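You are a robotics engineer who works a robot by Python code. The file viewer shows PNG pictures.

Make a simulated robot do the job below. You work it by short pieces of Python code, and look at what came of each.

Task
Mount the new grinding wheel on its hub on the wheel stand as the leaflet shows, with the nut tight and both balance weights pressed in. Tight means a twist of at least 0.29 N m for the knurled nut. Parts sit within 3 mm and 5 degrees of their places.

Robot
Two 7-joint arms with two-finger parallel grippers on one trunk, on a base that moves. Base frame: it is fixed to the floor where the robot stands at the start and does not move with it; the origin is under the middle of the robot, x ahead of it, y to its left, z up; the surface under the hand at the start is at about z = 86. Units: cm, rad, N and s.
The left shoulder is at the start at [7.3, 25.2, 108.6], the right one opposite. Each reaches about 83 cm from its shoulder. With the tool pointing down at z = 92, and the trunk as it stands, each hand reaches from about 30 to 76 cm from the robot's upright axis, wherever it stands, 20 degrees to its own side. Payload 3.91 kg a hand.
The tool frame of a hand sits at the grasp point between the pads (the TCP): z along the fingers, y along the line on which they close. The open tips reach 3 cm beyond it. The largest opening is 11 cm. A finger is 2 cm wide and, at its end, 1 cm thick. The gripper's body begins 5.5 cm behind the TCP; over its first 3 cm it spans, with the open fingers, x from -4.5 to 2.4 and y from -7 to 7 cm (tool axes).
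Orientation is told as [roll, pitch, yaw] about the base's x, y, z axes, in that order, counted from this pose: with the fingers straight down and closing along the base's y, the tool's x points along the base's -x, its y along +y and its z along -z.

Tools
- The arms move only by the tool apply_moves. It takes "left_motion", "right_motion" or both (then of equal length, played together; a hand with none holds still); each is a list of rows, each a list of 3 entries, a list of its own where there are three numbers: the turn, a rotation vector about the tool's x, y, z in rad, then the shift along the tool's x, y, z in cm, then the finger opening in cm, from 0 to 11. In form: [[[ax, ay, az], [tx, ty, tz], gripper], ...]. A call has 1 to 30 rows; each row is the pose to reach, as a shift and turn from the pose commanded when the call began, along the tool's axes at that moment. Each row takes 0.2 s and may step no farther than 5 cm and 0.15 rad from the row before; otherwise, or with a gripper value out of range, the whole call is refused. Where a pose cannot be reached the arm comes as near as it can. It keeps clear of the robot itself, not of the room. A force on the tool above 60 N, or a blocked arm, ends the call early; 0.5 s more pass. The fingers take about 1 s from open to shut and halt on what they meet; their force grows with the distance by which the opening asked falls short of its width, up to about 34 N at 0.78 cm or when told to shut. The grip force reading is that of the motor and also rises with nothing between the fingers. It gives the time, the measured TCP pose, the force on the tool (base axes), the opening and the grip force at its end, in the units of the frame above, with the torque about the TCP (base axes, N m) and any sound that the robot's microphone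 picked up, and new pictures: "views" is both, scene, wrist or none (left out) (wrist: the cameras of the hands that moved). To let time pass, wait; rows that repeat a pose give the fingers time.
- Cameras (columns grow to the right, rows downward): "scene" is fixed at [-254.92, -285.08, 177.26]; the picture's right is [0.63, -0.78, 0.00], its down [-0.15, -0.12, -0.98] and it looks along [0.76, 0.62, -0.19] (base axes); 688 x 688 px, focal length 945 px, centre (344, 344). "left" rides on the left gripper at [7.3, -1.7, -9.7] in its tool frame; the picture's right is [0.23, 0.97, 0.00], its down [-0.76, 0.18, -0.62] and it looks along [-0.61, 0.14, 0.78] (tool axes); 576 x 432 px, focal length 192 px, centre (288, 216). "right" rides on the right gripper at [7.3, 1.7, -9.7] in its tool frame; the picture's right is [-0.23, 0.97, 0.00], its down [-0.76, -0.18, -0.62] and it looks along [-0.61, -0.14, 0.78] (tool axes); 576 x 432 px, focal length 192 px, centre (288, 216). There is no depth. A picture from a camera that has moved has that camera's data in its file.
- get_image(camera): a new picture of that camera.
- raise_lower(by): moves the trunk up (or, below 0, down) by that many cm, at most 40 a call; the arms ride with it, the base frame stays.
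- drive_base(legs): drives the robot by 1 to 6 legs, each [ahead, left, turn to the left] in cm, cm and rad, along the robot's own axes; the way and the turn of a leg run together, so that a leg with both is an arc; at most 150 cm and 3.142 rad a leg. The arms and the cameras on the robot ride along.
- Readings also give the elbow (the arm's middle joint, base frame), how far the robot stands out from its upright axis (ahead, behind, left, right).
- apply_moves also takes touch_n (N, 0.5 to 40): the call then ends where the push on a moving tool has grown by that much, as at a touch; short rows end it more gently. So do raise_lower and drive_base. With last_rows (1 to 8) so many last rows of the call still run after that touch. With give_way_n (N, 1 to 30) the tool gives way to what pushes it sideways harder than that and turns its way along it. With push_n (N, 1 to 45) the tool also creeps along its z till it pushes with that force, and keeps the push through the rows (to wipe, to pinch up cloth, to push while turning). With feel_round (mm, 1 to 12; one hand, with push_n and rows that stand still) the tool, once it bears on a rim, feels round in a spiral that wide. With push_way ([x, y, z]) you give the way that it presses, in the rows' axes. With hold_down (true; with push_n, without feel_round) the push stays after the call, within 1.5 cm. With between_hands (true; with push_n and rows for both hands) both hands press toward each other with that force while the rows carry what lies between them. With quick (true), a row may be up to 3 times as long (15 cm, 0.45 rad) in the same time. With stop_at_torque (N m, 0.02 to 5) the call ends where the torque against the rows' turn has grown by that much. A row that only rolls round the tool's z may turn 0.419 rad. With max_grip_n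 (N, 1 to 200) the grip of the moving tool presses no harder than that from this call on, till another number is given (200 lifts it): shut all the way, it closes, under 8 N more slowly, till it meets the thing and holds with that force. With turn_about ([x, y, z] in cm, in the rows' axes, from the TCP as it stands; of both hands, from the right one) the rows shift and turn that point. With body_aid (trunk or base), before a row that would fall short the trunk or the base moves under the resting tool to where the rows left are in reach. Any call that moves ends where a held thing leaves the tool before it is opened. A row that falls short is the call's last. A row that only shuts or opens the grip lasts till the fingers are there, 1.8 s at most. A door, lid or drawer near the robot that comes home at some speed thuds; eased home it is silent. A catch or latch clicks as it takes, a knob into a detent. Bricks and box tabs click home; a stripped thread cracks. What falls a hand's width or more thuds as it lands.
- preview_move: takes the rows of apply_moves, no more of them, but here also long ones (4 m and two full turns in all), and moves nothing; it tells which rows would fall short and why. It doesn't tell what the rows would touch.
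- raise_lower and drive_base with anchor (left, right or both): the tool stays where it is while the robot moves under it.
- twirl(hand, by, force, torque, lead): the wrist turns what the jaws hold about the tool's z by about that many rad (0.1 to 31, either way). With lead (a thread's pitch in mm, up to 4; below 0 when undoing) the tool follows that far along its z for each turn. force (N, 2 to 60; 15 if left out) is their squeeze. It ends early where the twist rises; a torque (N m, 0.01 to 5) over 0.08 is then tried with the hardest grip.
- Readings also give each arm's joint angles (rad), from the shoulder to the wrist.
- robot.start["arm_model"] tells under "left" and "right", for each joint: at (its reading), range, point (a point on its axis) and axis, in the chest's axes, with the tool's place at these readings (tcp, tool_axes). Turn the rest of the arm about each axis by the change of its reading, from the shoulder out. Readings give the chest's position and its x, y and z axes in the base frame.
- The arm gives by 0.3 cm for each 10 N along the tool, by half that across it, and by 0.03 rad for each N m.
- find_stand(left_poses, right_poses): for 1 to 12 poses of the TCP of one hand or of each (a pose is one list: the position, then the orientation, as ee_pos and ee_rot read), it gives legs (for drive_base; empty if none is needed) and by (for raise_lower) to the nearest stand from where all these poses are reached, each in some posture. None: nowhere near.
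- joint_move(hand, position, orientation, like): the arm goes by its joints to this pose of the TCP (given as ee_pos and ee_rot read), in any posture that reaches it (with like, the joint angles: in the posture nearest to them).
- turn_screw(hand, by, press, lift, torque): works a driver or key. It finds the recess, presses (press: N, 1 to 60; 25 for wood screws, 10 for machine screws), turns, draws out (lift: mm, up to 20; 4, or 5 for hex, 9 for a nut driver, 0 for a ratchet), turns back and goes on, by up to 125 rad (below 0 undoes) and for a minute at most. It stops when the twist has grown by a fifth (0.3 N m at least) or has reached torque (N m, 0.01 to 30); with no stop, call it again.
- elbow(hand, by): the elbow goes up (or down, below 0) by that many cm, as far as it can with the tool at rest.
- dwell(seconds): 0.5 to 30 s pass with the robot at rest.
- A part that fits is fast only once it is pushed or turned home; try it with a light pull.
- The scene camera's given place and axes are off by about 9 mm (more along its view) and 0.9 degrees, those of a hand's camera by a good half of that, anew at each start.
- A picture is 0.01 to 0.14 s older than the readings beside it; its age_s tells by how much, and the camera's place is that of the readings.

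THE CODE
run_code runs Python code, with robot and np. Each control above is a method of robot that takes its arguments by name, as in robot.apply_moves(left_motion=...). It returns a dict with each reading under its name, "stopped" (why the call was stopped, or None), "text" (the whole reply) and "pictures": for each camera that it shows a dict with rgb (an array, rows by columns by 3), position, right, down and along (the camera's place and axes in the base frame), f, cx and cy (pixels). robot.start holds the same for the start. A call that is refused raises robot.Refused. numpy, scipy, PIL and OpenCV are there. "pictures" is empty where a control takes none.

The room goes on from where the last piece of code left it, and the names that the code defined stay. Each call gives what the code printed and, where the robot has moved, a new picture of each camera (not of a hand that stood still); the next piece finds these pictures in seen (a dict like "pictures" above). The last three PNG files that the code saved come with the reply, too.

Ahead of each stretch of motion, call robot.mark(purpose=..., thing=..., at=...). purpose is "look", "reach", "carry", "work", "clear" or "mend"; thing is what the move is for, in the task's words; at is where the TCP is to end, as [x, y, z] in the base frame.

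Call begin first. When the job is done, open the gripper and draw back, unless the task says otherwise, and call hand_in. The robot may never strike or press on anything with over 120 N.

Request:
begin()

```text
The code runs in /workdir/runs/start0.
t: 0.0
left_ee_pos: [47.76, -0.4, 115.93]
left_ee_rot: [0.001, 0.003, 0.002]
left_wrist_force: [-0.1, 0.3, -0.2]
left_wrist_torque: [0.04, 0.02, 0.02]
left_grip_width: 10.99
left_grip_force: 0.1
left_joint angles: [2.463, 0.094, -1.229, 1.299, 1.841, -2.011, 1.328]
left_elbow: [38.35, 25.89, 121.14]
right_ee_pos: [27.05, -41.86, 117.02]
right_ee_rot: [0.0, -0.002, 0.0]
right_wrist_force: [0.3, -0.2, -0.7]
right_wrist_torque: [0.0, -0.01, 0.0]
right_grip_width: 10.98
right_grip_force: 0.0
right_joint angles: [1.091, 2.346, -0.077, 2.077, 2.433, -1.7, 0.307]
right_elbow: [-2.52, -49.15, 129.61]
trunk travel left (down, up): [-35.0, 16.4]
robot x, y, heading: [0.13, -0.06, 0.001]
stands out: [52.2, 30.6, 32.9, 56.8]
chest position: [5.66, 0.02, 109.61]
chest axes: [[0.8595, 0.0, -0.5112], [0.0, 1.0, 0.0], [0.5112, 0.0, 0.8595]]
at 0 s; pictures: scene, right, left
```

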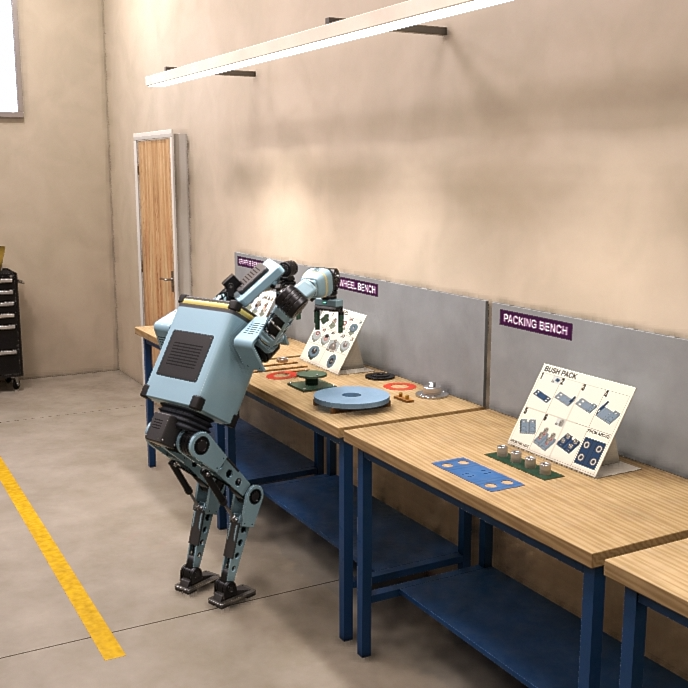

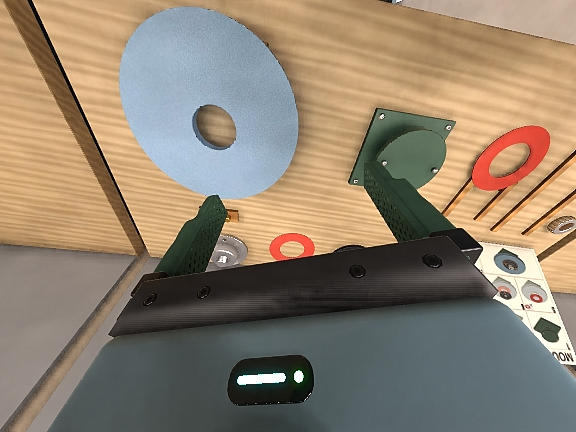

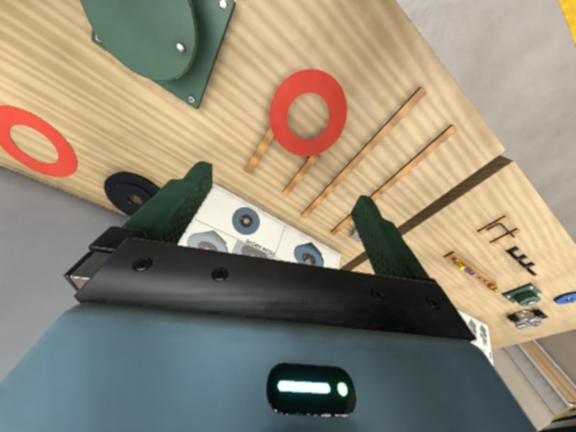

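```python
import numpy as np, cv2
from PIL import Image
S=robot.start
print(S.keys())
for k,p in S['pictures'].items():
    print(k,{a:(np.round(b,3).tolist() if a!='rgb' else b.shape) for a,b in p.items()})
print(S['arm_model'])
def crop(p,x0,y0,x1,y1,s,name,rot=0):
    im=Image.fromarray(p['rgb']).crop((x0,y0,x1,y1)).resize((int((x1-x0)*s),int((y1-y0)*s)),Image.LANCZOS)
    if rot: im=im.rotate(rot,expand=True)
    im.save(name)
P0=S['pictures']
crop(P0['scene'],240,280,480,440,5,'a.png')
crop(P0['right'],0,0,576,432,2.2,'b.png')
crop(P0['left'],0,0,576,432,2.2,'c.png')
```

```text
dict_keys(['stopped', 'text', 't', 'left_ee_pos', 'left_ee_rot', 'left_wrist_force', 'left_wrist_torque', 'left_grip_width', 'left_grip_force', 'left_joint angles', 'left_elbow', 'right_ee_pos', 'right_ee_rot', 'right_wrist_force', 'right_wrist_torque', 'right_grip_width', 'right_grip_force', 'right_joint angles', 'right_elbow', 'trunk travel left (down, up)', 'robot x, y, heading', 'stands out', 'chest position', 'chest axes', 'pictures', 'arm_model'])
scene {'position': [-254.92, -285.08, 177.26], 'right': [0.629, -0.777, 0.0], 'down': [-0.15, -0.122, -0.981], 'along': [0.763, 0.617, -0.193], 'f': 945.1, 'cx': 344.0, 'cy': 344.0, 'age_s': 0.025, 'rgb': (688, 688, 3)}
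right {'position': [19.8, -40.18, 126.76], 'right': [0.228, 0.974, 0.001], 'down': [0.762, -0.179, 0.623], 'along': [0.606, -0.141, -0.782], 'f': 191.5, 'cx': 288.0, 'cy': 216.0, 'age_s': 0.05, 'rgb': (432, 576, 3)}
left {'position': [40.44, -2.11, 125.72], 'right': [-0.23, 0.973, -0.001], 'down': [0.761, 0.18, 0.624], 'along': [0.607, 0.143, -0.782], 'f': 191.5, 'cx': 288.0, 'cy': 216.0, 'age_s': 0.033, 'rgb': (432, 576, 3)}
{'left': {'at': [2.46231, 0.09495, -1.22906, 1.29905, 1.84045, -2.0101, 1.32854], 'range': [[-1.15192, 2.96706], [-0.40143, 2.56563], [-2.56563, 2.56563], [0.03491, 2.51327], [-2.86234, 2.86234], [-2.00713, 2.00713], [-3.00197, 3.00197]], 'point': [[2.0, 18.2, 0.0], [2.0, 25.2, 0.0], [8.24, 26.15, 7.73], [22.2, 25.54, 26.62], [23.88, 17.94, 33.32], [23.27, -0.4, 43.3], [26.08, -0.41, 38.57]], 'axis': [[0.0, -1.0, 0.0], [-0.778, 0.0, 0.6282], [-0.6254, -0.0948, -0.7745], [0.753, -0.3336, -0.5672], [0.0292, 0.8781, -0.4776], [-0.8342, -0.2418, -0.4956], [-0.5108, 0.0003, 0.8597]], 'slides': [False, False, False, False, False, False, False], 'tcp': [32.98, -0.41, 26.97], 'tool_axes': [[-0.8597, -0.0019, -0.5108], [-0.0015, 1.0, -0.0012], [0.5108, -0.0003, -0.8597]]}, 'right': {'at': [1.09135, 2.34625, -0.07697, 2.07712, 2.43229, -1.70065, 0.30648], 'range': [[-1.15192, 2.96706], [-0.40143, 2.56563], [-2.56563, 2.56563], [0.03491, 2.51327], [-2.86234, 2.86234], [-2.00713, 2.00713], [-3.00197, 3.00197]], 'point': [[2.0, -18.2, 0.0], [2.0, -25.2, 0.0], [-4.2, -32.33, 3.22], [-17.14, -49.13, 13.32], [-10.7, -48.14, 21.27], [4.89, -41.89, 33.69], [7.7, -41.89, 28.97]], 'axis': [[0.0, -1.0, 0.0], [-0.4613, 0.0, -0.8873], [-0.6211, -0.7142, 0.3229], [-0.5963, 0.6979, 0.3967], [0.7461, 0.2993, 0.5948], [0.2594, -0.9534, 0.1543], [0.5116, 0.0001, -0.8592]], 'slides':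 [False, False, False, False, False, False, False], 'tcp': [14.61, -41.89, 17.37], 'tool_axes': [[-0.8592, -0.0001, -0.5116], [-0.0001, 1.0, 0.0], [0.5116, 0.0001, -0.8592]]}}
at 0 s; pictures: a.png, b.png, c.png
```

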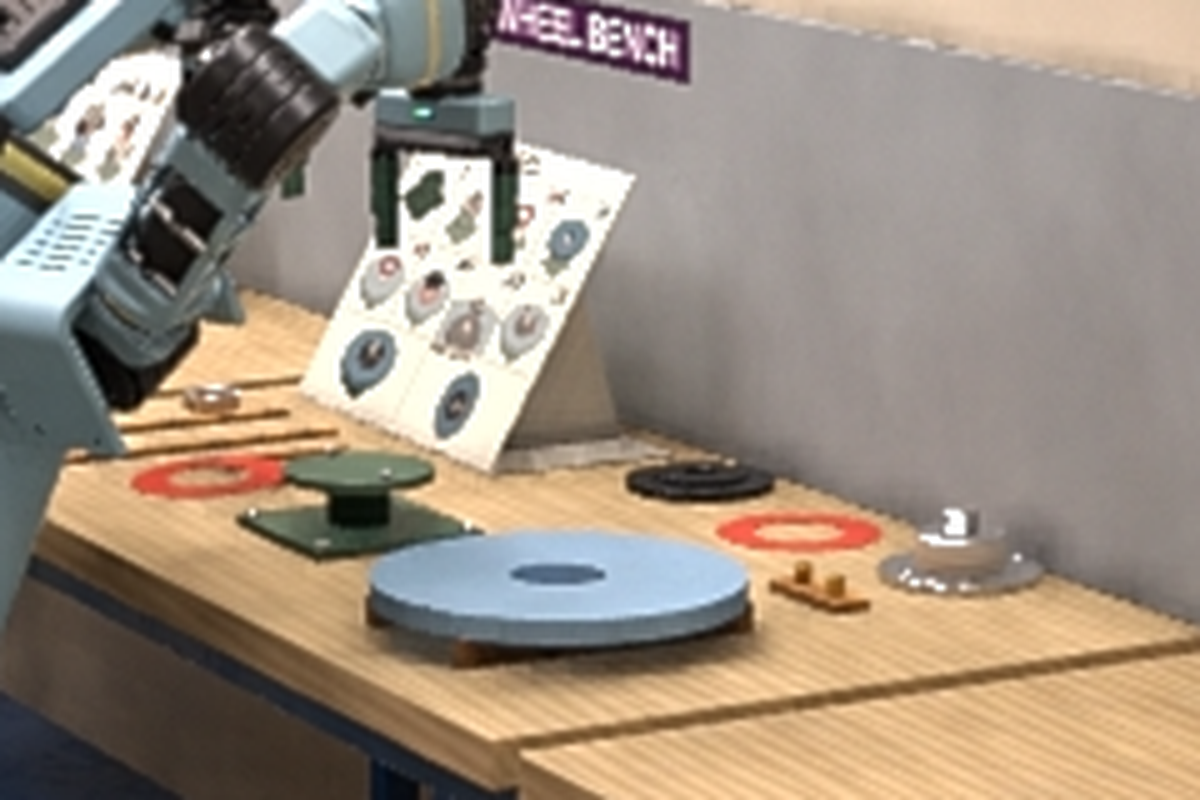

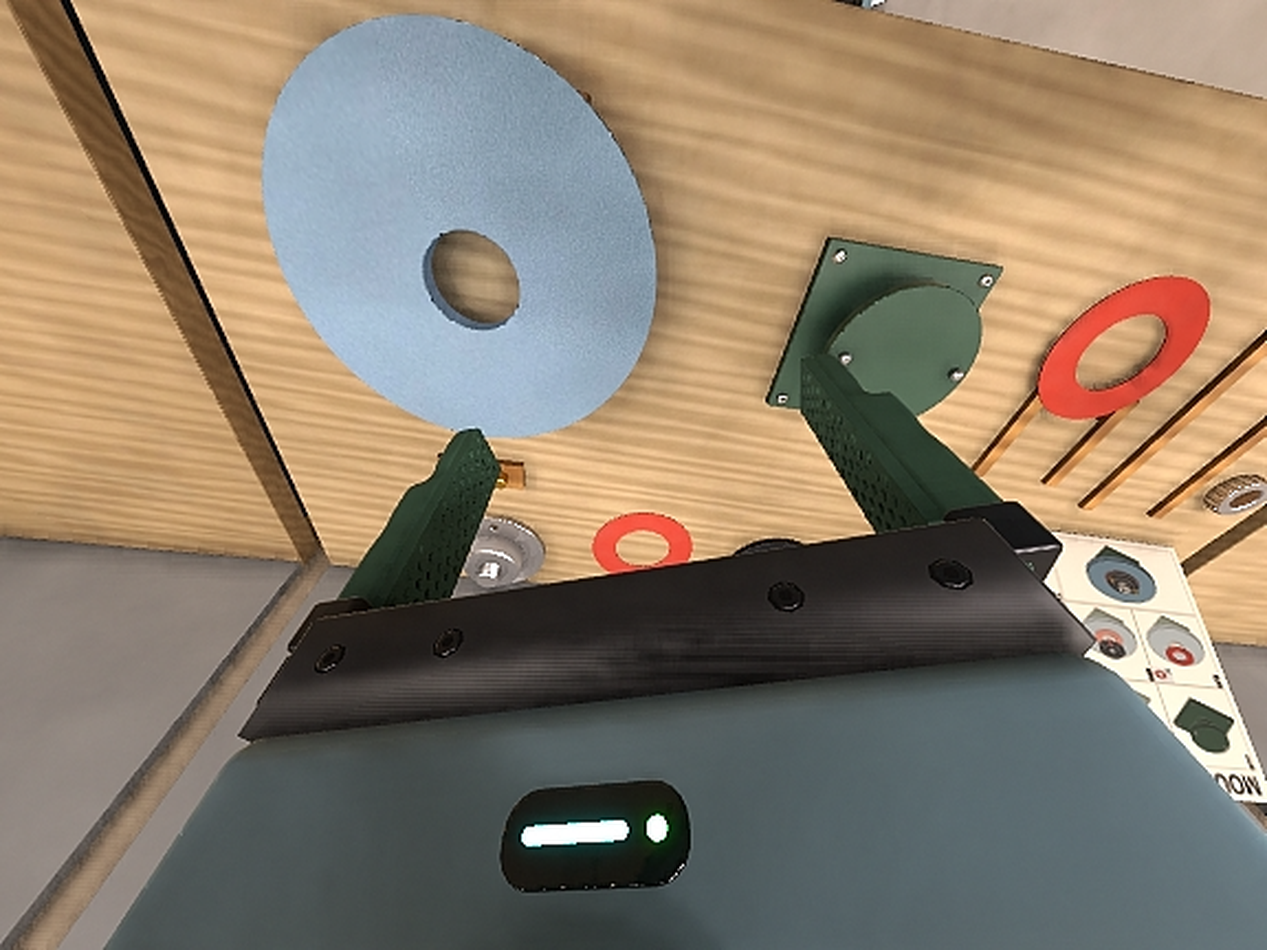

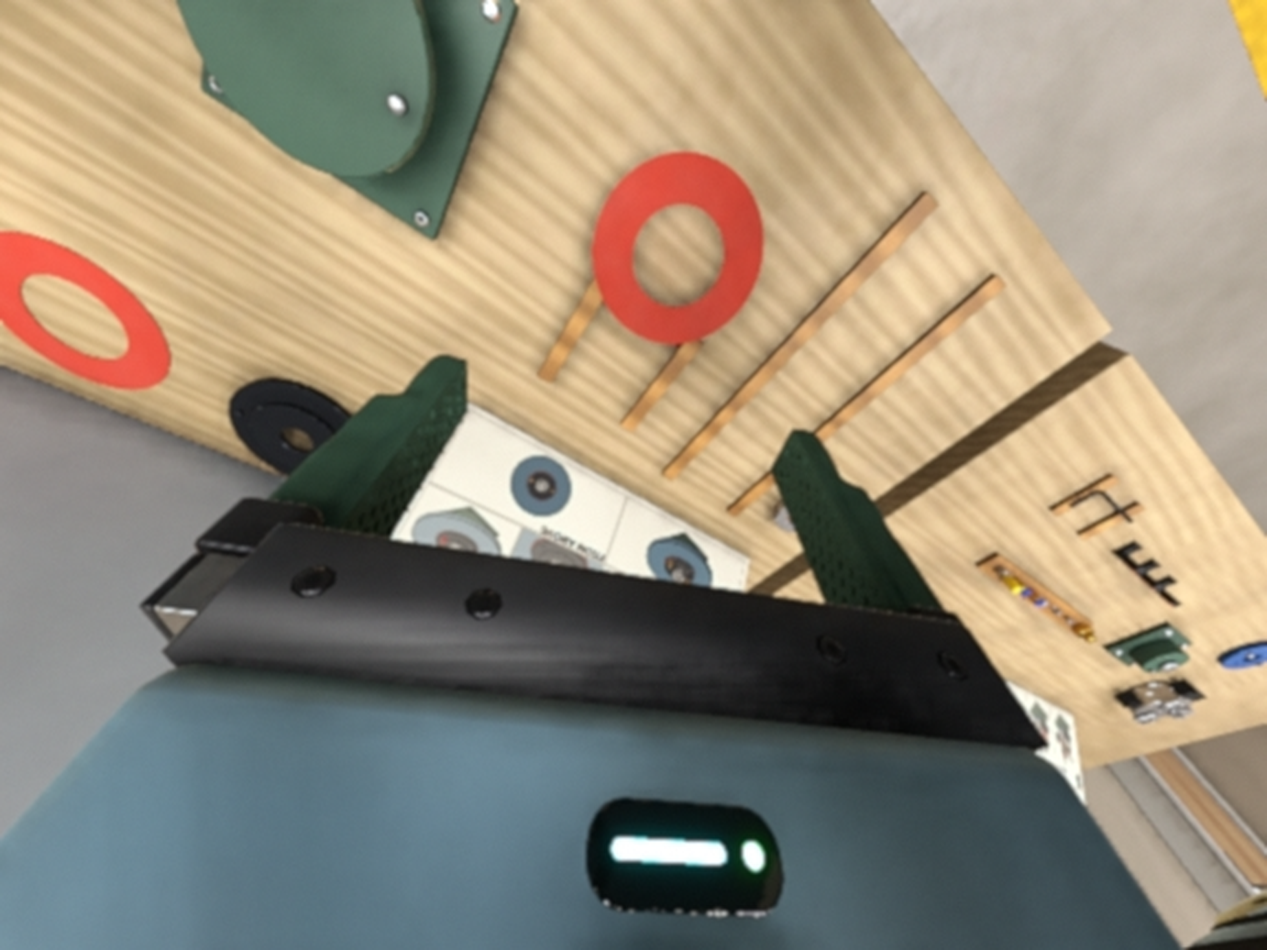

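```python
from scipy.spatial.transform import Rotation as Rot
from PIL import ImageDraw
def cam(p):
    R=np.array([p['right'],p['down'],p['along']],float)
    return np.array(p['position'],float),R,p['f'],p['cx'],p['cy']
def ray(p,u,v):
    c,R,f,cx,cy=cam(p); d=R.T@np.array([(u-cx)/f,(v-cy)/f,1.]); return c,d/np.linalg.norm(d)
def hit(p,u,v,z):
    c,d=ray(p,u,v); return c+d*(z-c[2])/d[2]
def proj(p,X):
    c,R,f,cx,cy=cam(p); q=(np.asarray(X,float)-c)@R.T
    return np.stack([cx+f*q[...,0]/q[...,2],cy+f*q[...,1]/q[...,2]],-1)
def tri(*obs):
    A=np.zeros((3,3));b=np.zeros(3);L=[]
    for p,u,v in obs:
        c,d=ray(p,u,v);M=np.eye(3)-np.outer(d,d);A+=M;b+=M@c;L.append((M,c))
    X=np.linalg.solve(A,b)
    return X,[round(float(np.linalg.norm(M@(X-c))),2) for M,c in L]
def planeview(p,O,ex,ey,w,h,s):
    us,vs=np.meshgrid((np.arange(int(w*s))+.5)/s,(np.arange(int(h*s))+.5)/s)
    X=np.asarray(O,float)+us[...,None]*np.asarray(ex,float)+vs[...,None]*np.asarray(ey,float)
    uv=(proj(p,X)-0.5).astype(np.float32)
    c,R,*_=cam(p); bad=((X-c)@R[2])<=0; uv[bad]=-99
    return cv2.remap(p['rgb'],uv[...,0],uv[...,1],cv2.INTER_CUBIC)
def top(p,x0,x1,y0,y1,z,s,name=None,grid=5):
    # up = +x, left = +y
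    im=Image.fromarray(planeview(p,[x1,y1,z],[0,-1,0],[-1,0,0],y1-y0,x1-x0,s)); d=ImageDraw.Draw(im)
    if grid:
        for x in np.arange(np.ceil(x0/grid)*grid,x1+1e-6,grid):
            d.text((2,(x1-x)*s-5),'%g'%x,fill=(255,0,255))
            for y in np.arange(np.ceil(y0/grid)*grid,y1+1e-6,grid):
                u,v=(y1-y)*s,(x1-x)*s; d.line([u-3,v,u+3,v],fill=(255,0,255)); d.line([u,v-3,u,v+3],fill=(255,0,255))
        for y in np.arange(np.ceil(y0/grid)*grid,y1+1e-6,grid): d.text(((y1-y)*s-5,2),'%g'%y,fill=(255,0,255))
    if name: im.save(name)
    return im
top(P0['right'],15,95,-75,45,86,10,'a.png')
top(P0['left'],15,95,-75,45,86,10,'b.png')
top(P0['scene'],15,95,-75,45,86,10,'c.png')
```

```text
at 0 s; pictures: a.png, b.png, c.png
```

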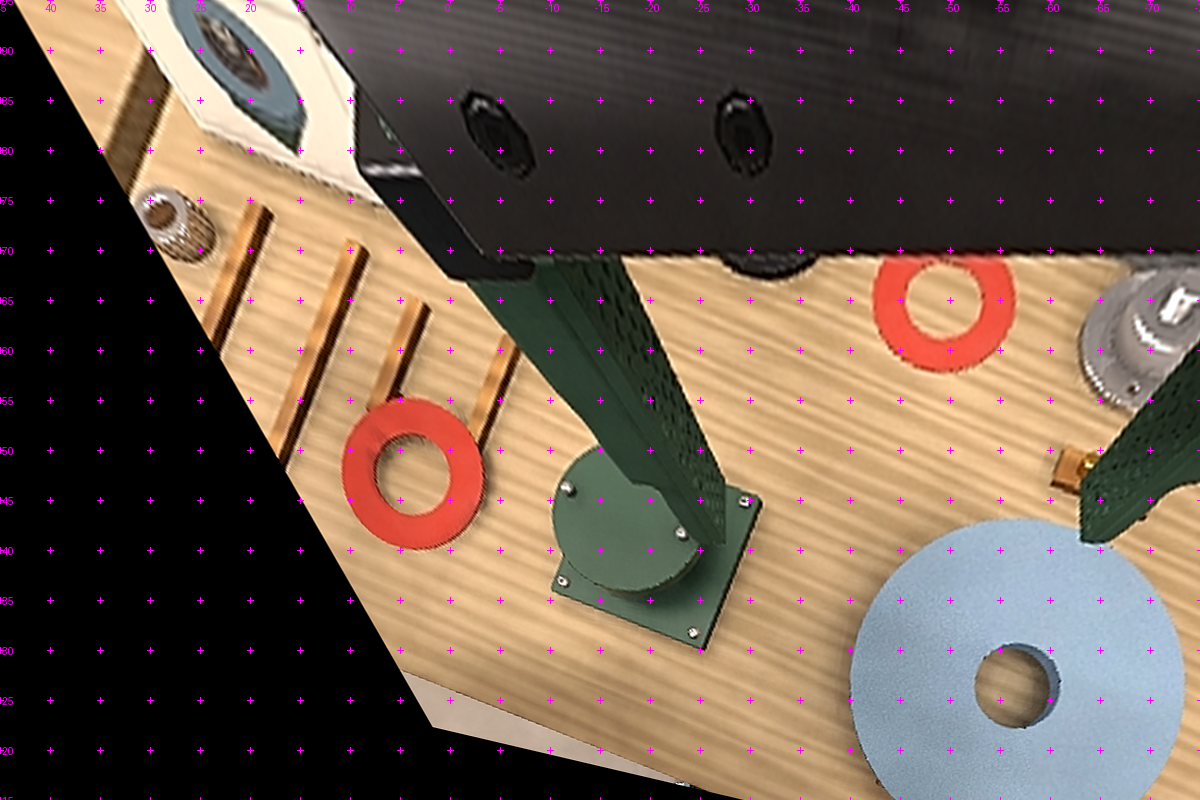

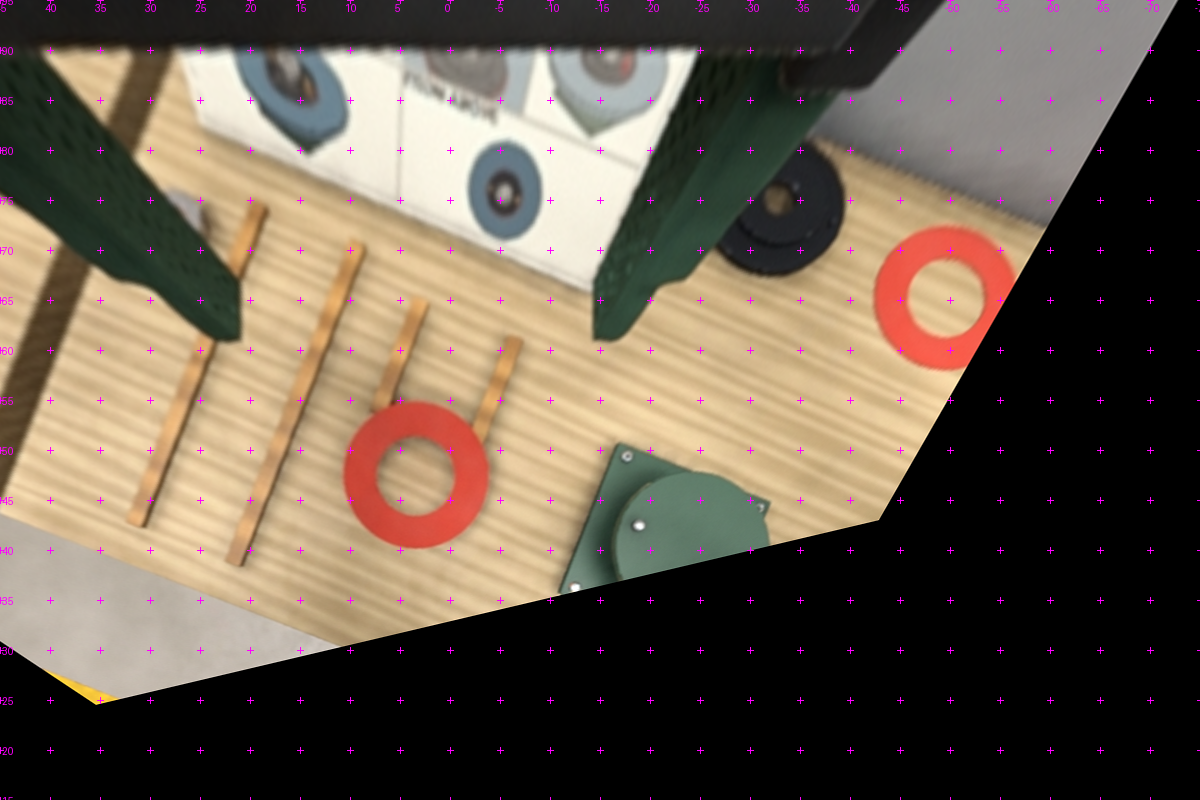

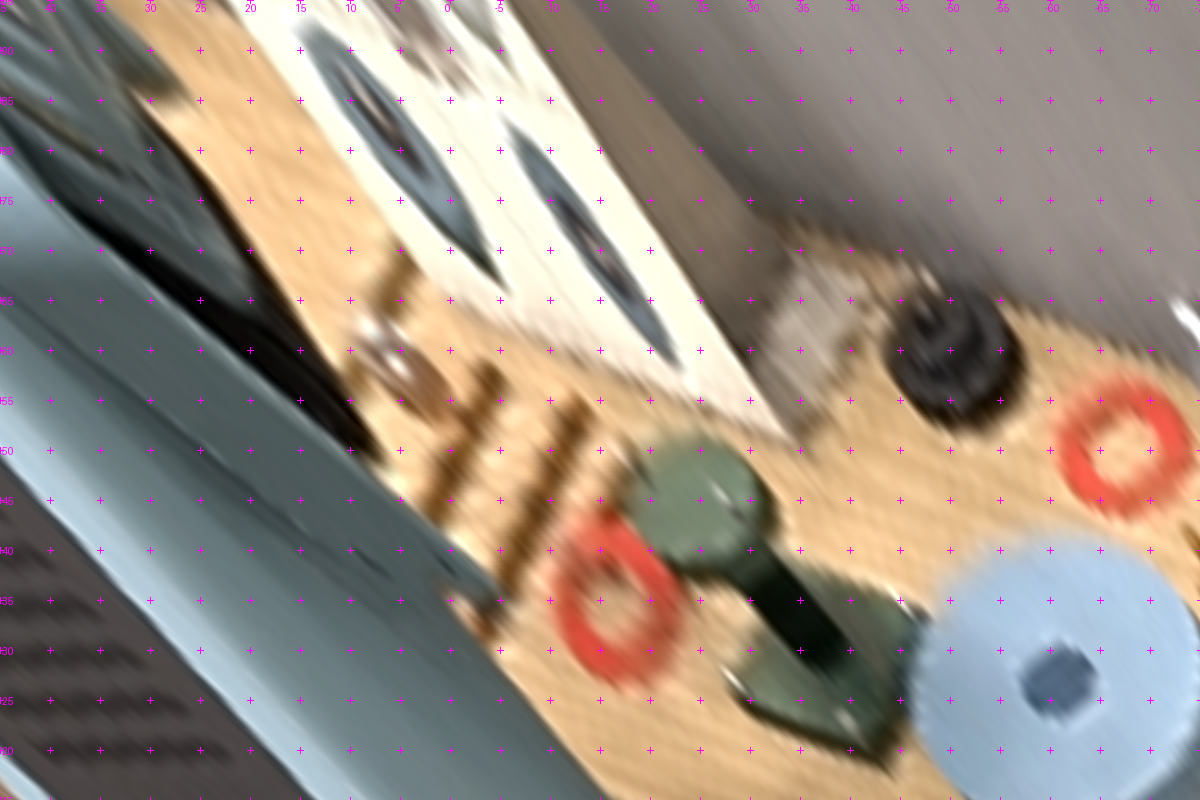

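```python
from scipy.optimize import least_squares
sc=P0['scene']
def a2s(u,v): return 240+u/5,280+v/5
known=[([65.3,-49.4,86.1],a2s(799,532)),([65.8,-14.5,86],a2s(494,473)),([82,25,86],a2s(299,385)),([30.2,-25.4,86.3],a2s(320,558)),([47.6,3.5,87],a2s(211,476))]
def adj(p,rv):
    q=dict(p); R=Rot.from_rotvec(rv).as_matrix()
    for k in('right','down','along'): q[k]=R@np.array(p[k])
    return q
r=least_squares(lambda rv:np.concatenate([(proj(adj(sc,rv),X)-np.array(uv)) for X,uv in known]+[rv*30]),np.zeros(3))
print(r.x,r.fun.round(2)); SCRV=r.x
scc=adj(sc,SCRV)
bh=np.radians(-22.0); bn=np.array([np.cos(bh),np.sin(bh),0]); bl=np.array([-np.sin(bh),np.cos(bh),0])
c,d=ray(scc,*a2s(636,177)); BR=np.array([65.8,-14.5,86]); t=((BR-c)@bl)/(d@bl); TR=c+t*d
print(TR,TR-BR,np.linalg.norm(TR-BR))
up=(TR-BR)/np.linalg.norm(TR-BR); H=np.linalg.norm(TR-BR)
TL=TR+bl*42.7
ims=[planeview(p,TL+bl*2+up*2,-bl,-up,47,H+4,20) for p in (scc,P0['right'],P0['left'])]
for i,n in zip(ims,'abc'): Image.fromarray(i).save(n+'.png')
print('wheel',tri((scc,*a2s(559,573)),(P0['right'],215,127)))
print('stand top',tri((scc,*a2s(360,466)),(P0['right'],412,158)))
print('pin',tri((P0['left'],180.5,47),(P0['right'],434.8,170.5)))
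print('hub top',tri((scc,*a2s(959,511)),(P0['right'],222,263)))
print('nut',tri((scc,*a2s(212,392)),(P0['right'],565,225)))
```

```text
[ 0.00567895 -0.01222208  0.01562823] [ 0.37 -0.27  0.17  0.31 -0.81  1.51 -0.03 -0.07  0.29 -1.5   0.17 -0.37
  0.47]
[ 79.23538979 -19.92824983 112.31055409] [13.43538979 -5.42824983 26.31055409] 30.03699138591374
wheel (array([ 25.54111839, -54.89317659,  90.34974353]), [0.18, 0.18])
stand top (array([ 38.85166111, -21.32847329,  92.18491677]), [0.65, 0.65])
pin (array([ 42.05334346, -16.19914734,  92.33176554]), [0.02, 0.02])
hub top (array([ 59.89309051, -69.40230758,  91.57600406]), [0.13, 0.13])
nut (array([70.18215796, 25.02204899, 87.81661523]), [0.0, 0.0])
at 0 s; pictures: a.png, b.png, c.png
```

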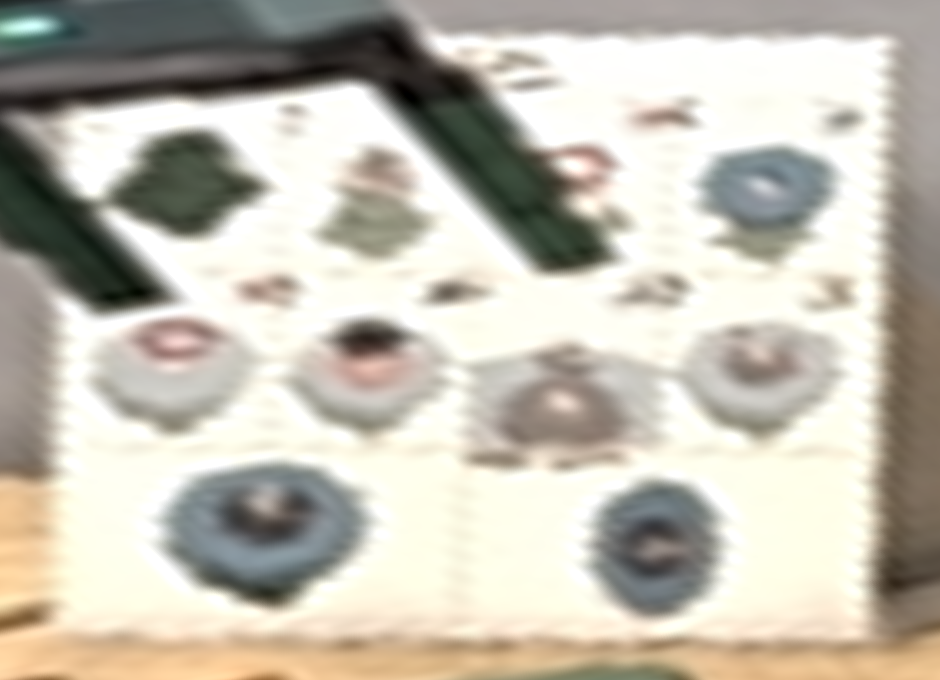

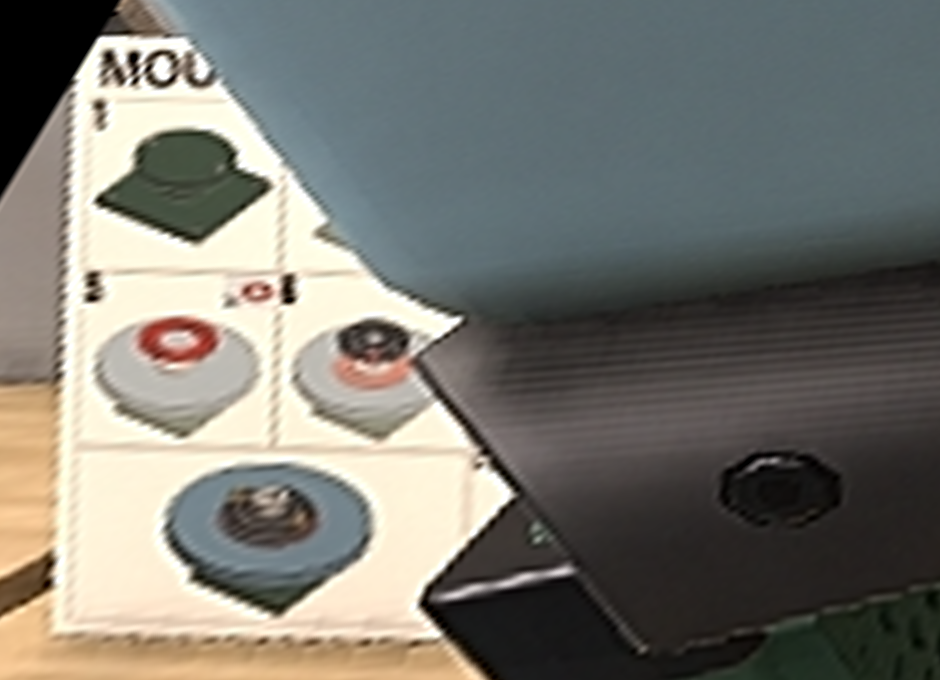

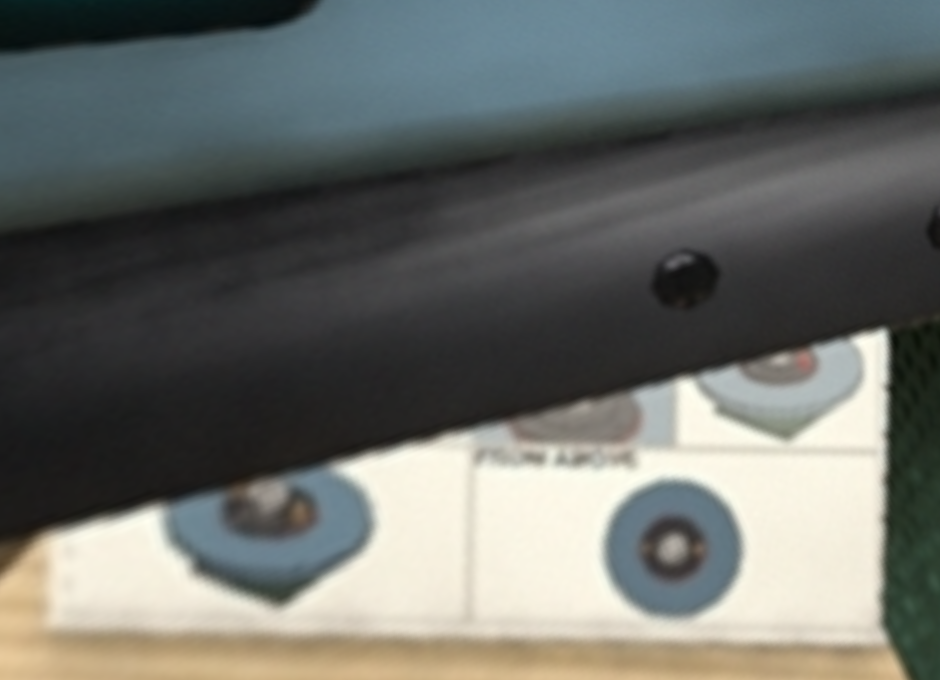

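```python
R0=np.diag([-1.,1,-1])
def e2R(e): return Rot.from_euler('xyz',e).as_matrix()@R0
def R2e(R): return Rot.from_matrix(R@R0).as_euler('xyz')
ST={'last':S}; LOG=[]
def meas(h,r=None):
    r=r or ST['last']; return np.array(r[h+'_ee_pos'],float),e2R(r[h+'_ee_rot'])
CMD={h:meas(h) for h in('left','right')}; GR={'left':11.,'right':11.}
def show(r,hs=('left','right')):
    print('t',r['t'],'stopped',r['stopped'])
    for h in hs: print(h,r[h+'_ee_pos'],r[h+'_ee_rot'],'F',r[h+'_wrist_force'],'T',r[h+'_wrist_torque'],'w',r[h+'_grip_width'],'gf',r[h+'_grip_force'],'q',r[h+'_joint angles'],'elbow',r[h+'_elbow'])
    extra=[l for l in r['text'].split('\n') if not l.startswith(('left_','right_','t:','chest','stands out'))]
    print(' | '.join(extra))
def path(start,wps,n=None,vmax=4.0,wmax=0.125,ease=True,blend=0.0):
    """start=(p,R,g); wps=list of (p,R,g). returns list of absolute poses along a rounded polyline"""
    pts=[start]+list(wps)
    seg=[max(np.linalg.norm(np.array(b[0])-a[0])/vmax,Rot.from_matrix(a[1].T@b[1]).magnitude()/wmax,1e-3) for a,b in zip(pts,pts[1:])]
    cum=np.r_[0,np.cumsum(seg)];T=cum[-1]
    def at(s):
        s=min(max(s,0),T);i=min(np.searchsorted(cum,s,side='right')-1,len(seg)-1);f=(s-cum[i])/seg[i];a,b=pts[i],pts[i+1]
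        return np.array(a[0])+(np.array(b[0])-a[0])*f,a[1]@Rot.from_rotvec(Rot.from_matrix(a[1].T@b[1]).as_rotvec()*f).as_matrix(),a[2]+(b[2]-a[2])*f
    if n is None: n=int(np.ceil(T))+(2 if ease and T>1.5 else 0)
    n=max(n,1)
    w=np.ones(n)
    if ease and n>=4: w[0]=.45;w[-1]=.35;w[-2]=.75;w[1]=.85
    ss=np.cumsum(w)/w.sum()*T
    out=[]
    for s in ss:
        p,R,g=at(s); b=min(blend,s,T-s)
        if b>0: p=np.mean([at(s+k*b)[0] for k in np.linspace(-1,1,7)],0)
        out.append((p,R,g))
    return out
def rows(h,poses,base=None):
    p0,Rb=base or CMD[h]
    return [[Rot.from_matrix(Rb.T@R).as_rotvec().tolist(),(Rb.T@(np.array(p)-p0)).tolist(),float(np.clip(g,0,11))] for p,R,g in poses]
def cur(h): return (CMD[h][0].copy(),CMD[h][1].copy(),GR[h])
PICS=[]
def keep(r,tag=''):
    ST['last']=r;LOG.append(r)
    for k,p in r['pictures'].items():
        p=dict(p);p['cam']=k;p['tag']=tag
        if k!='scene': p['tool']=meas(k,r)
        PICS.append(p)
def play(L=None,Rr=None,tag='',quiet=False,**kw):
    a={}
    if L is not None and Rr is not None:
        while len(L)<len(Rr): L=L+[L[-1]]
        while len(Rr)<len(L): Rr=Rr+[Rr[-1]]
    if L is not None: a['left_motion']=rows('left',L)
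    if Rr is not None: a['right_motion']=rows('right',Rr)
    r=robot.apply_moves(**a,**kw); keep(r,tag)
    for h,ps in(('left',L),('right',Rr)):
        if ps is None: continue
        GR[h]=ps[-1][2]
        if r['stopped'] or any(k in kw for k in('push_n','give_way_n','turn_about')) or np.linalg.norm(meas(h)[0]-ps[-1][0])>1.6: CMD[h]=meas(h)
        else: CMD[h]=(np.array(ps[-1][0],float),ps[-1][1])
    if not quiet: show(r,[h for h,ps in(('left',L),('right',Rr)) if ps is not None])
    return r
def prev(L=None,Rr=None):
    a={}
    if L is not None: a['left_motion']=rows('left',L)
    if Rr is not None: a['right_motion']=rows('right',Rr)
    r=robot.preview_move(**a); print(r['text'] if isinstance(r,dict) else r); return r
# camera in tool
CT={}
for h in('left','right'):
    p,R=meas(h,S);c,Rc,*_=cam(P0[h]);CT[h]=(R.T@(c-p),Rc@R);print(h,CT[h])
def campose(h,p,R): 
    Rc=CT[h][1]@R.T; return dict(position=p+R@CT[h][0],right=Rc[0],down=Rc[1],along=Rc[2],f=191.5,cx=288,cy=216)
LC=BR+21.35*bl+15*up; LN=np.cross(bl,up); LN*=-np.sign(LN@bn); print(LC,LN)
Rl=e2R([0,-0.80,bh-0.12]); Cl=LC+24*LN+1.0*up; pl=Cl-Rl@CT['left'][0]
print(pl,(pl-LC)@LN, proj(campose('left',pl,Rl),[TL,TR,BR,BR+42.7*bl,LC]).round())
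Lp=path(cur('left'),[(pl,Rl,0.5)]); print(len(Lp)); prev(L=Lp)
```

```text
left (array([ 7.35274236, -1.68558776, -9.76967623]), array([[ 0.22775012,  0.97375568,  0.00225701],
       [-0.75908316,  0.17900453, -0.62600137],
       [-0.60982615,  0.14080557,  0.77981523]]))
right (array([ 7.23050551,  1.68      , -9.75448051]), array([[-2.28301743e-01,  9.73600000e-01, -6.43398104e-04],
       [-7.62943876e-01, -1.79300000e-01, -6.21175356e-01],
       [-6.04833788e-01, -1.41300000e-01,  7.83711234e-01]]))
[80.50727264  2.5845929  99.13907596] [-0.81215594  0.3281323   0.48242297]
[ 72.8996118    5.89689413 110.06110123] 12.534515849829768 [[ 424.  264.]
 [ 131.  215.]
 [  73. -123.]
 [ 577.  -19.]
 [ 299.  127.]]
10
every row is in reach
at 0 s; pictures: scene
```

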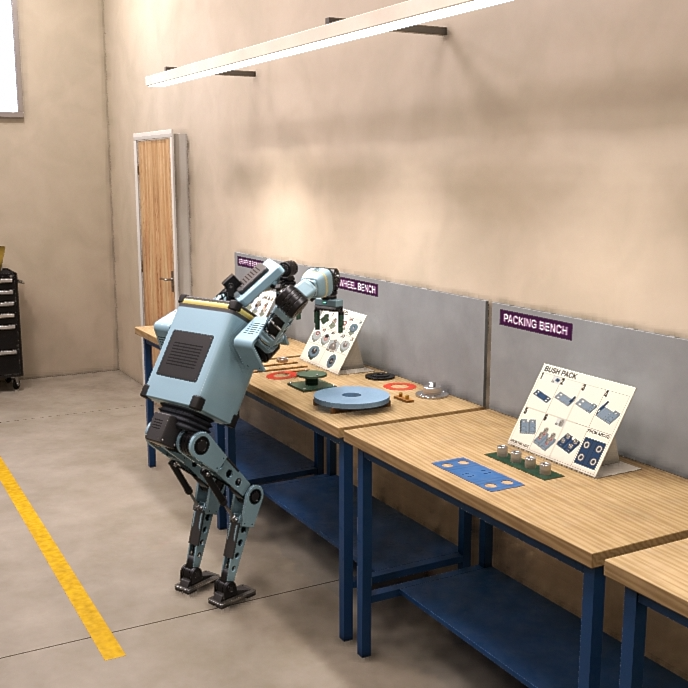

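```python
robot.mark(purpose='look',thing='leaflet',at=pl.round(1).tolist())
Lp=path(cur('left'),[(pl,Rl,1.0)])
r1=play(L=Lp[:7],views='wrist',tag='leaf1')
r2=play(L=Lp[7:],views='wrist',tag='leaf2')
for r_,n in((r1,'a'),(r2,'b')):
    Image.fromarray(planeview(r_['pictures']['left'],TL+bl*2+up*2,-bl,-up,47,H+4,28)).save(n+'.png')
```

```text
t 1.9 stopped None
left [66.7, 4.29, 111.56] [-0.047, -0.599, -0.355] F [-0.5, 0.1, -0.7] T [-0.04, -0.02, 0.01] w 3.47 gf 0.0 q [2.398, 0.291, -1.445, 1.244, 1.461, -1.339, 0.621] elbow [38.46, 32.0, 118.31]
left joints allow a turn about the tool's z of: [3.491, -2.443] | trunk travel left (down, up): [-35.0, 16.4] | robot x, y, heading: [0.13, -0.06, 0.001]
t 3.0 stopped None
left [73.07, 5.9, 110.3] [-0.003, -0.805, -0.501] F [0.5, 0.5, -0.9] T [-0.02, 0.0, -0.03] w 0.92 gf 0.0 q [2.279, 0.316, -1.414, 1.14, 1.36, -1.075, 0.379] elbow [39.14, 32.69, 115.04]
left joints allow a turn about the tool's z of: [3.316, -2.618] | trunk travel left (down, up): [-35.0, 16.4] | robot x, y, heading: [0.13, -0.06, 0.001]
at 3 s; pictures: scene, left, a.png, b.png
```

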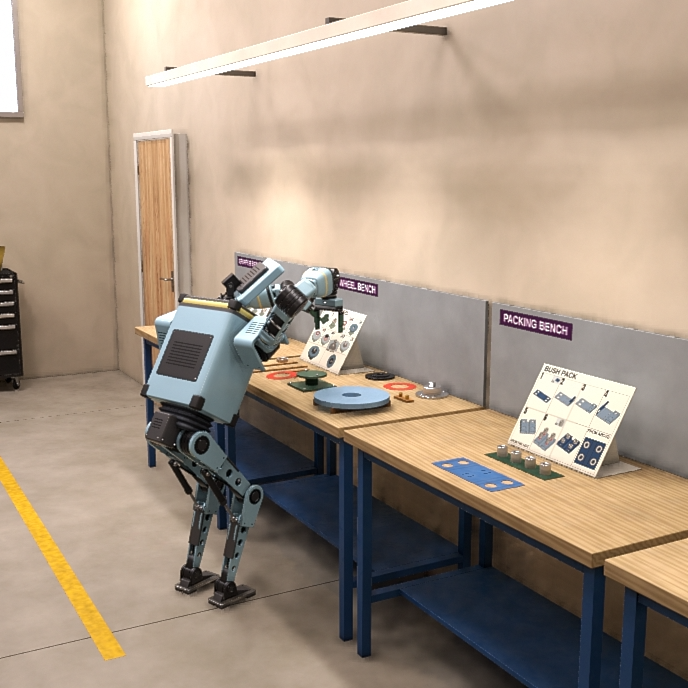

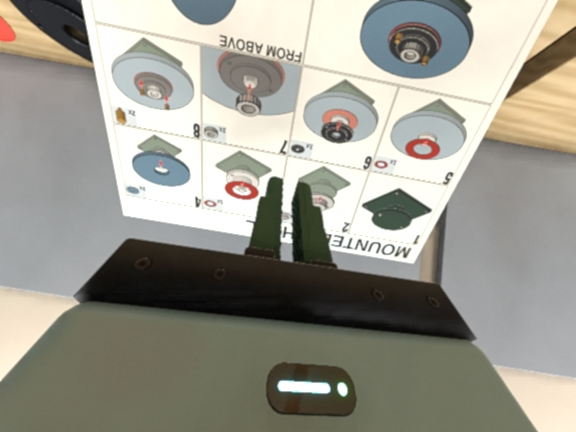

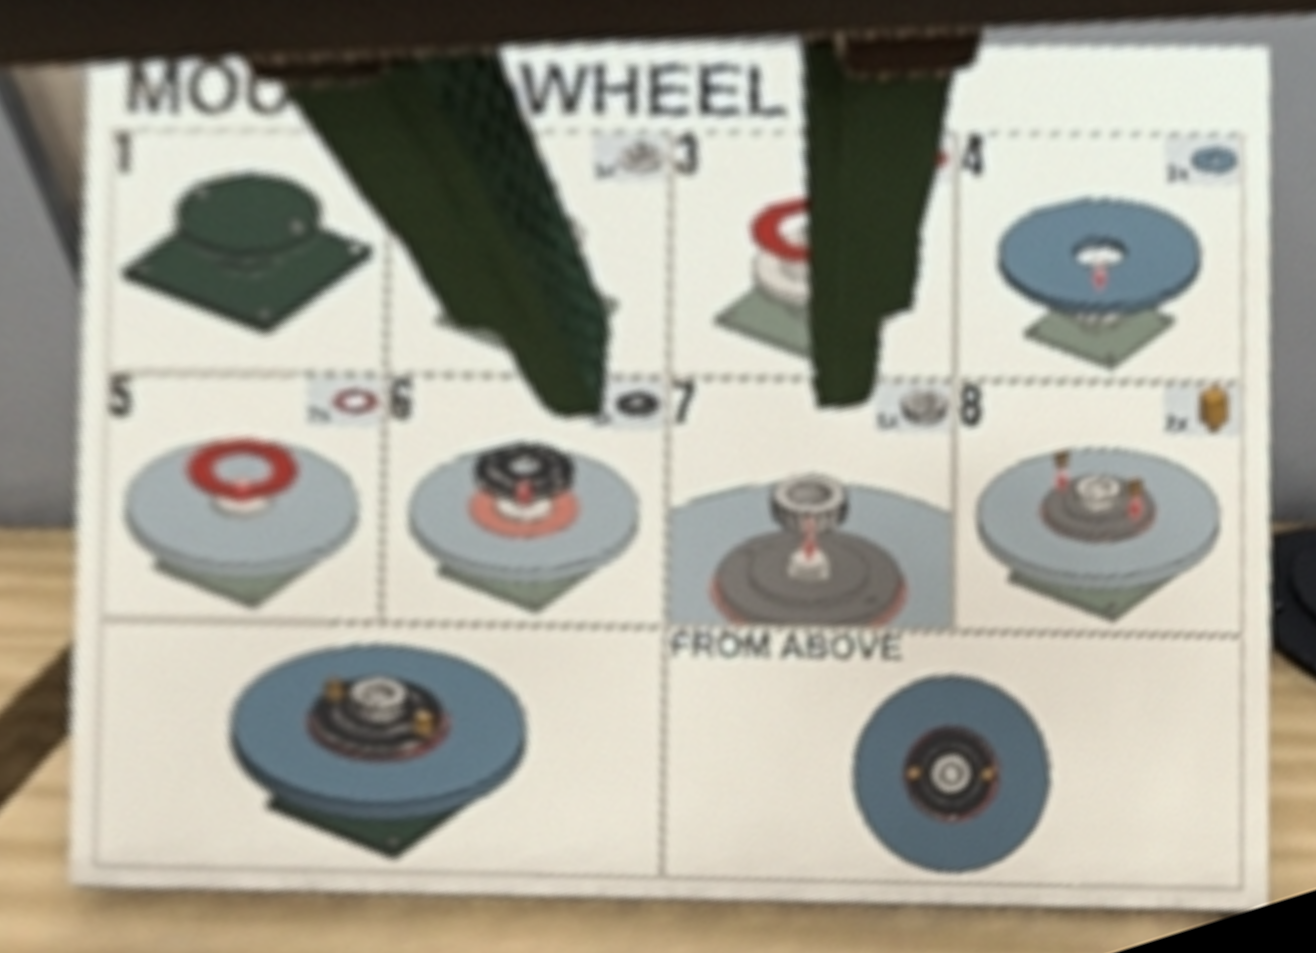

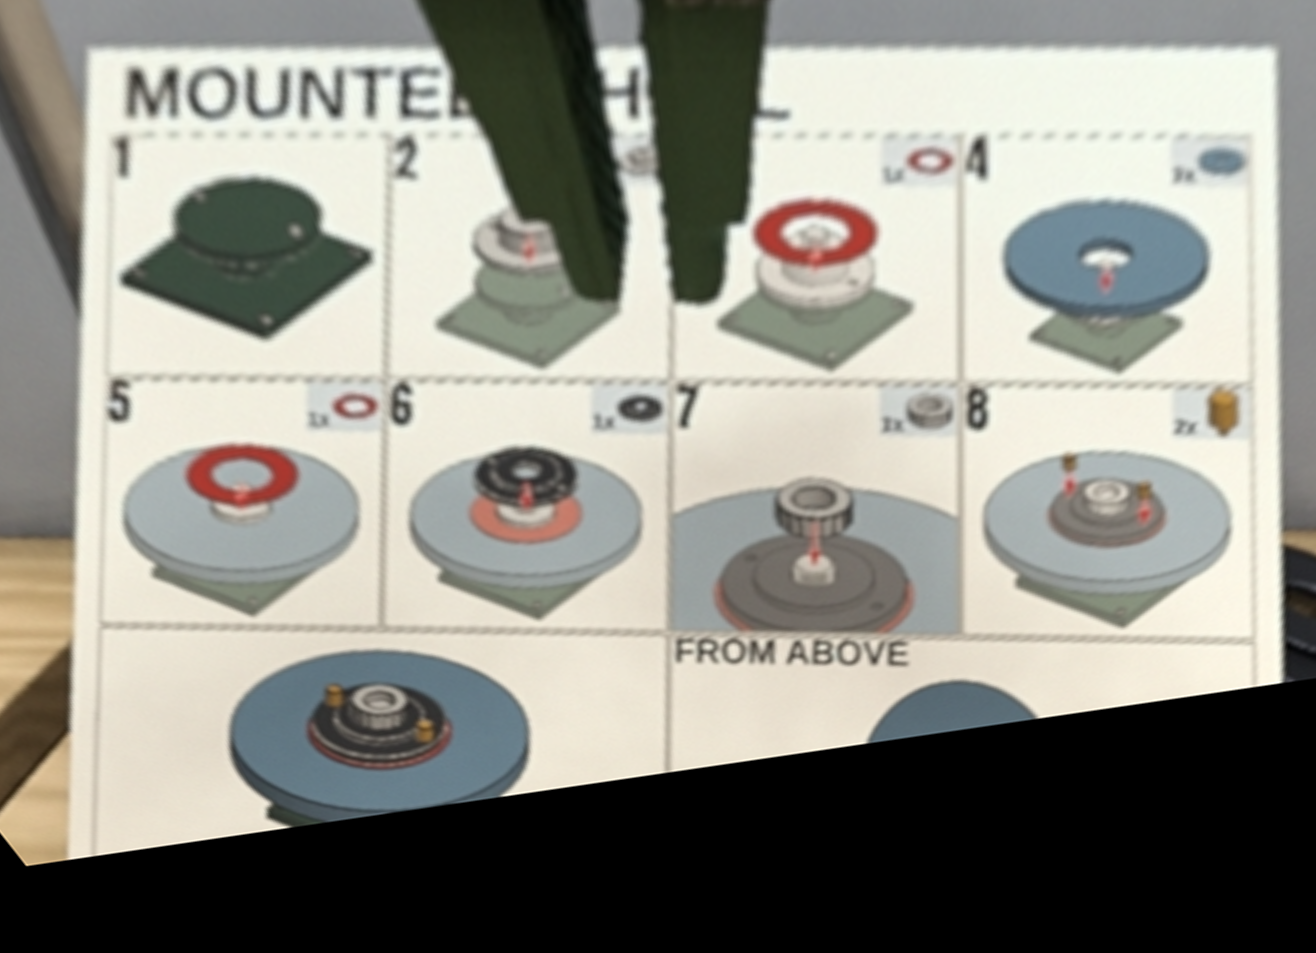

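```python
def B(n,l,z): return n*bn+l*bl+np.array([0,0,z])
def toB(p): return np.array([np.dot(p,bn),np.dot(p,bl),p[2]])
def pose(p,e): return list(map(float,p))+list(map(float,e))
def fs(L=None,Rr=None):
    a={}
    if L: a['left_poses']=L
    if Rr: a['right_poses']=Rr
    r=robot.find_stand(**a); print({k:v for k,v in r.items() if k in('legs','by')} if isinstance(r,dict) else r, r.get('text') if isinstance(r,dict) else ''); return r
for tilt in(0,0.3,0.5):
    print('tilt',tilt)
    fs(Rr=[pose(B(81.5,-42,92),[0,-tilt,bh]),pose(B(81.5,-42,100),[0,-tilt,bh]),pose(B(44.6,-5,98),[0,-tilt,bh])])
    fs(Rr=[pose(B(79,-21.3,89),[0,-tilt,bh]),pose(B(44.6,-5,98),[0,-tilt,bh])])
    fs(L=[pose(B(81,-2,89),[0,-tilt,bh]),pose(B(44.6,-5,98),[0,-tilt,bh])])
crop(seen['scene'],130,380,400,640,4,'a.png')
```

```text
tilt 0
{'legs': [[0.0, -30.0, 0.0]], 'by': 0.0} legs: [[0.0, -30.0, 0.0]]
by: 0.0
{'legs': [[7.5, -7.5, 0.0]], 'by': 0.0} legs: [[7.5, -7.5, 0.0]]
by: 0.0
{'legs': [[7.5, 0.0, 0.0], [0.0, 0.0, -1.047]], 'by': 0.0} legs: [[7.5, 0.0, 0.0], [0.0, 0.0, -1.047]]
by: 0.0
tilt 0.3
{'legs': [[7.5, -15.0, 0.0]], 'by': 10.0} legs: [[7.5, -15.0, 0.0]]
by: 10.0
{'legs': [[7.5, -7.5, 0.0]], 'by': 10.0} legs: [[7.5, -7.5, 0.0]]
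by: 10.0
{'legs': [[7.5, 0.0, 0.0], [0.0, 0.0, -1.047]], 'by': 0.0} legs: [[7.5, 0.0, 0.0], [0.0, 0.0, -1.047]]
by: 0.0
tilt 0.5
{'legs': [[0.0, -15.0, 0.0]], 'by': 0.0} legs: [[0.0, -15.0, 0.0]]
by: 0.0
{'legs': [[0.0, -7.5, 0.0]], 'by': 0.0} legs: [[0.0, -7.5, 0.0]]
by: 0.0
{'legs': [[0.0, 0.0, -1.047]], 'by': -10.0} legs: [[0.0, 0.0, -1.047]]
by: -10.0
at 3 s; pictures: scene, a.png
```

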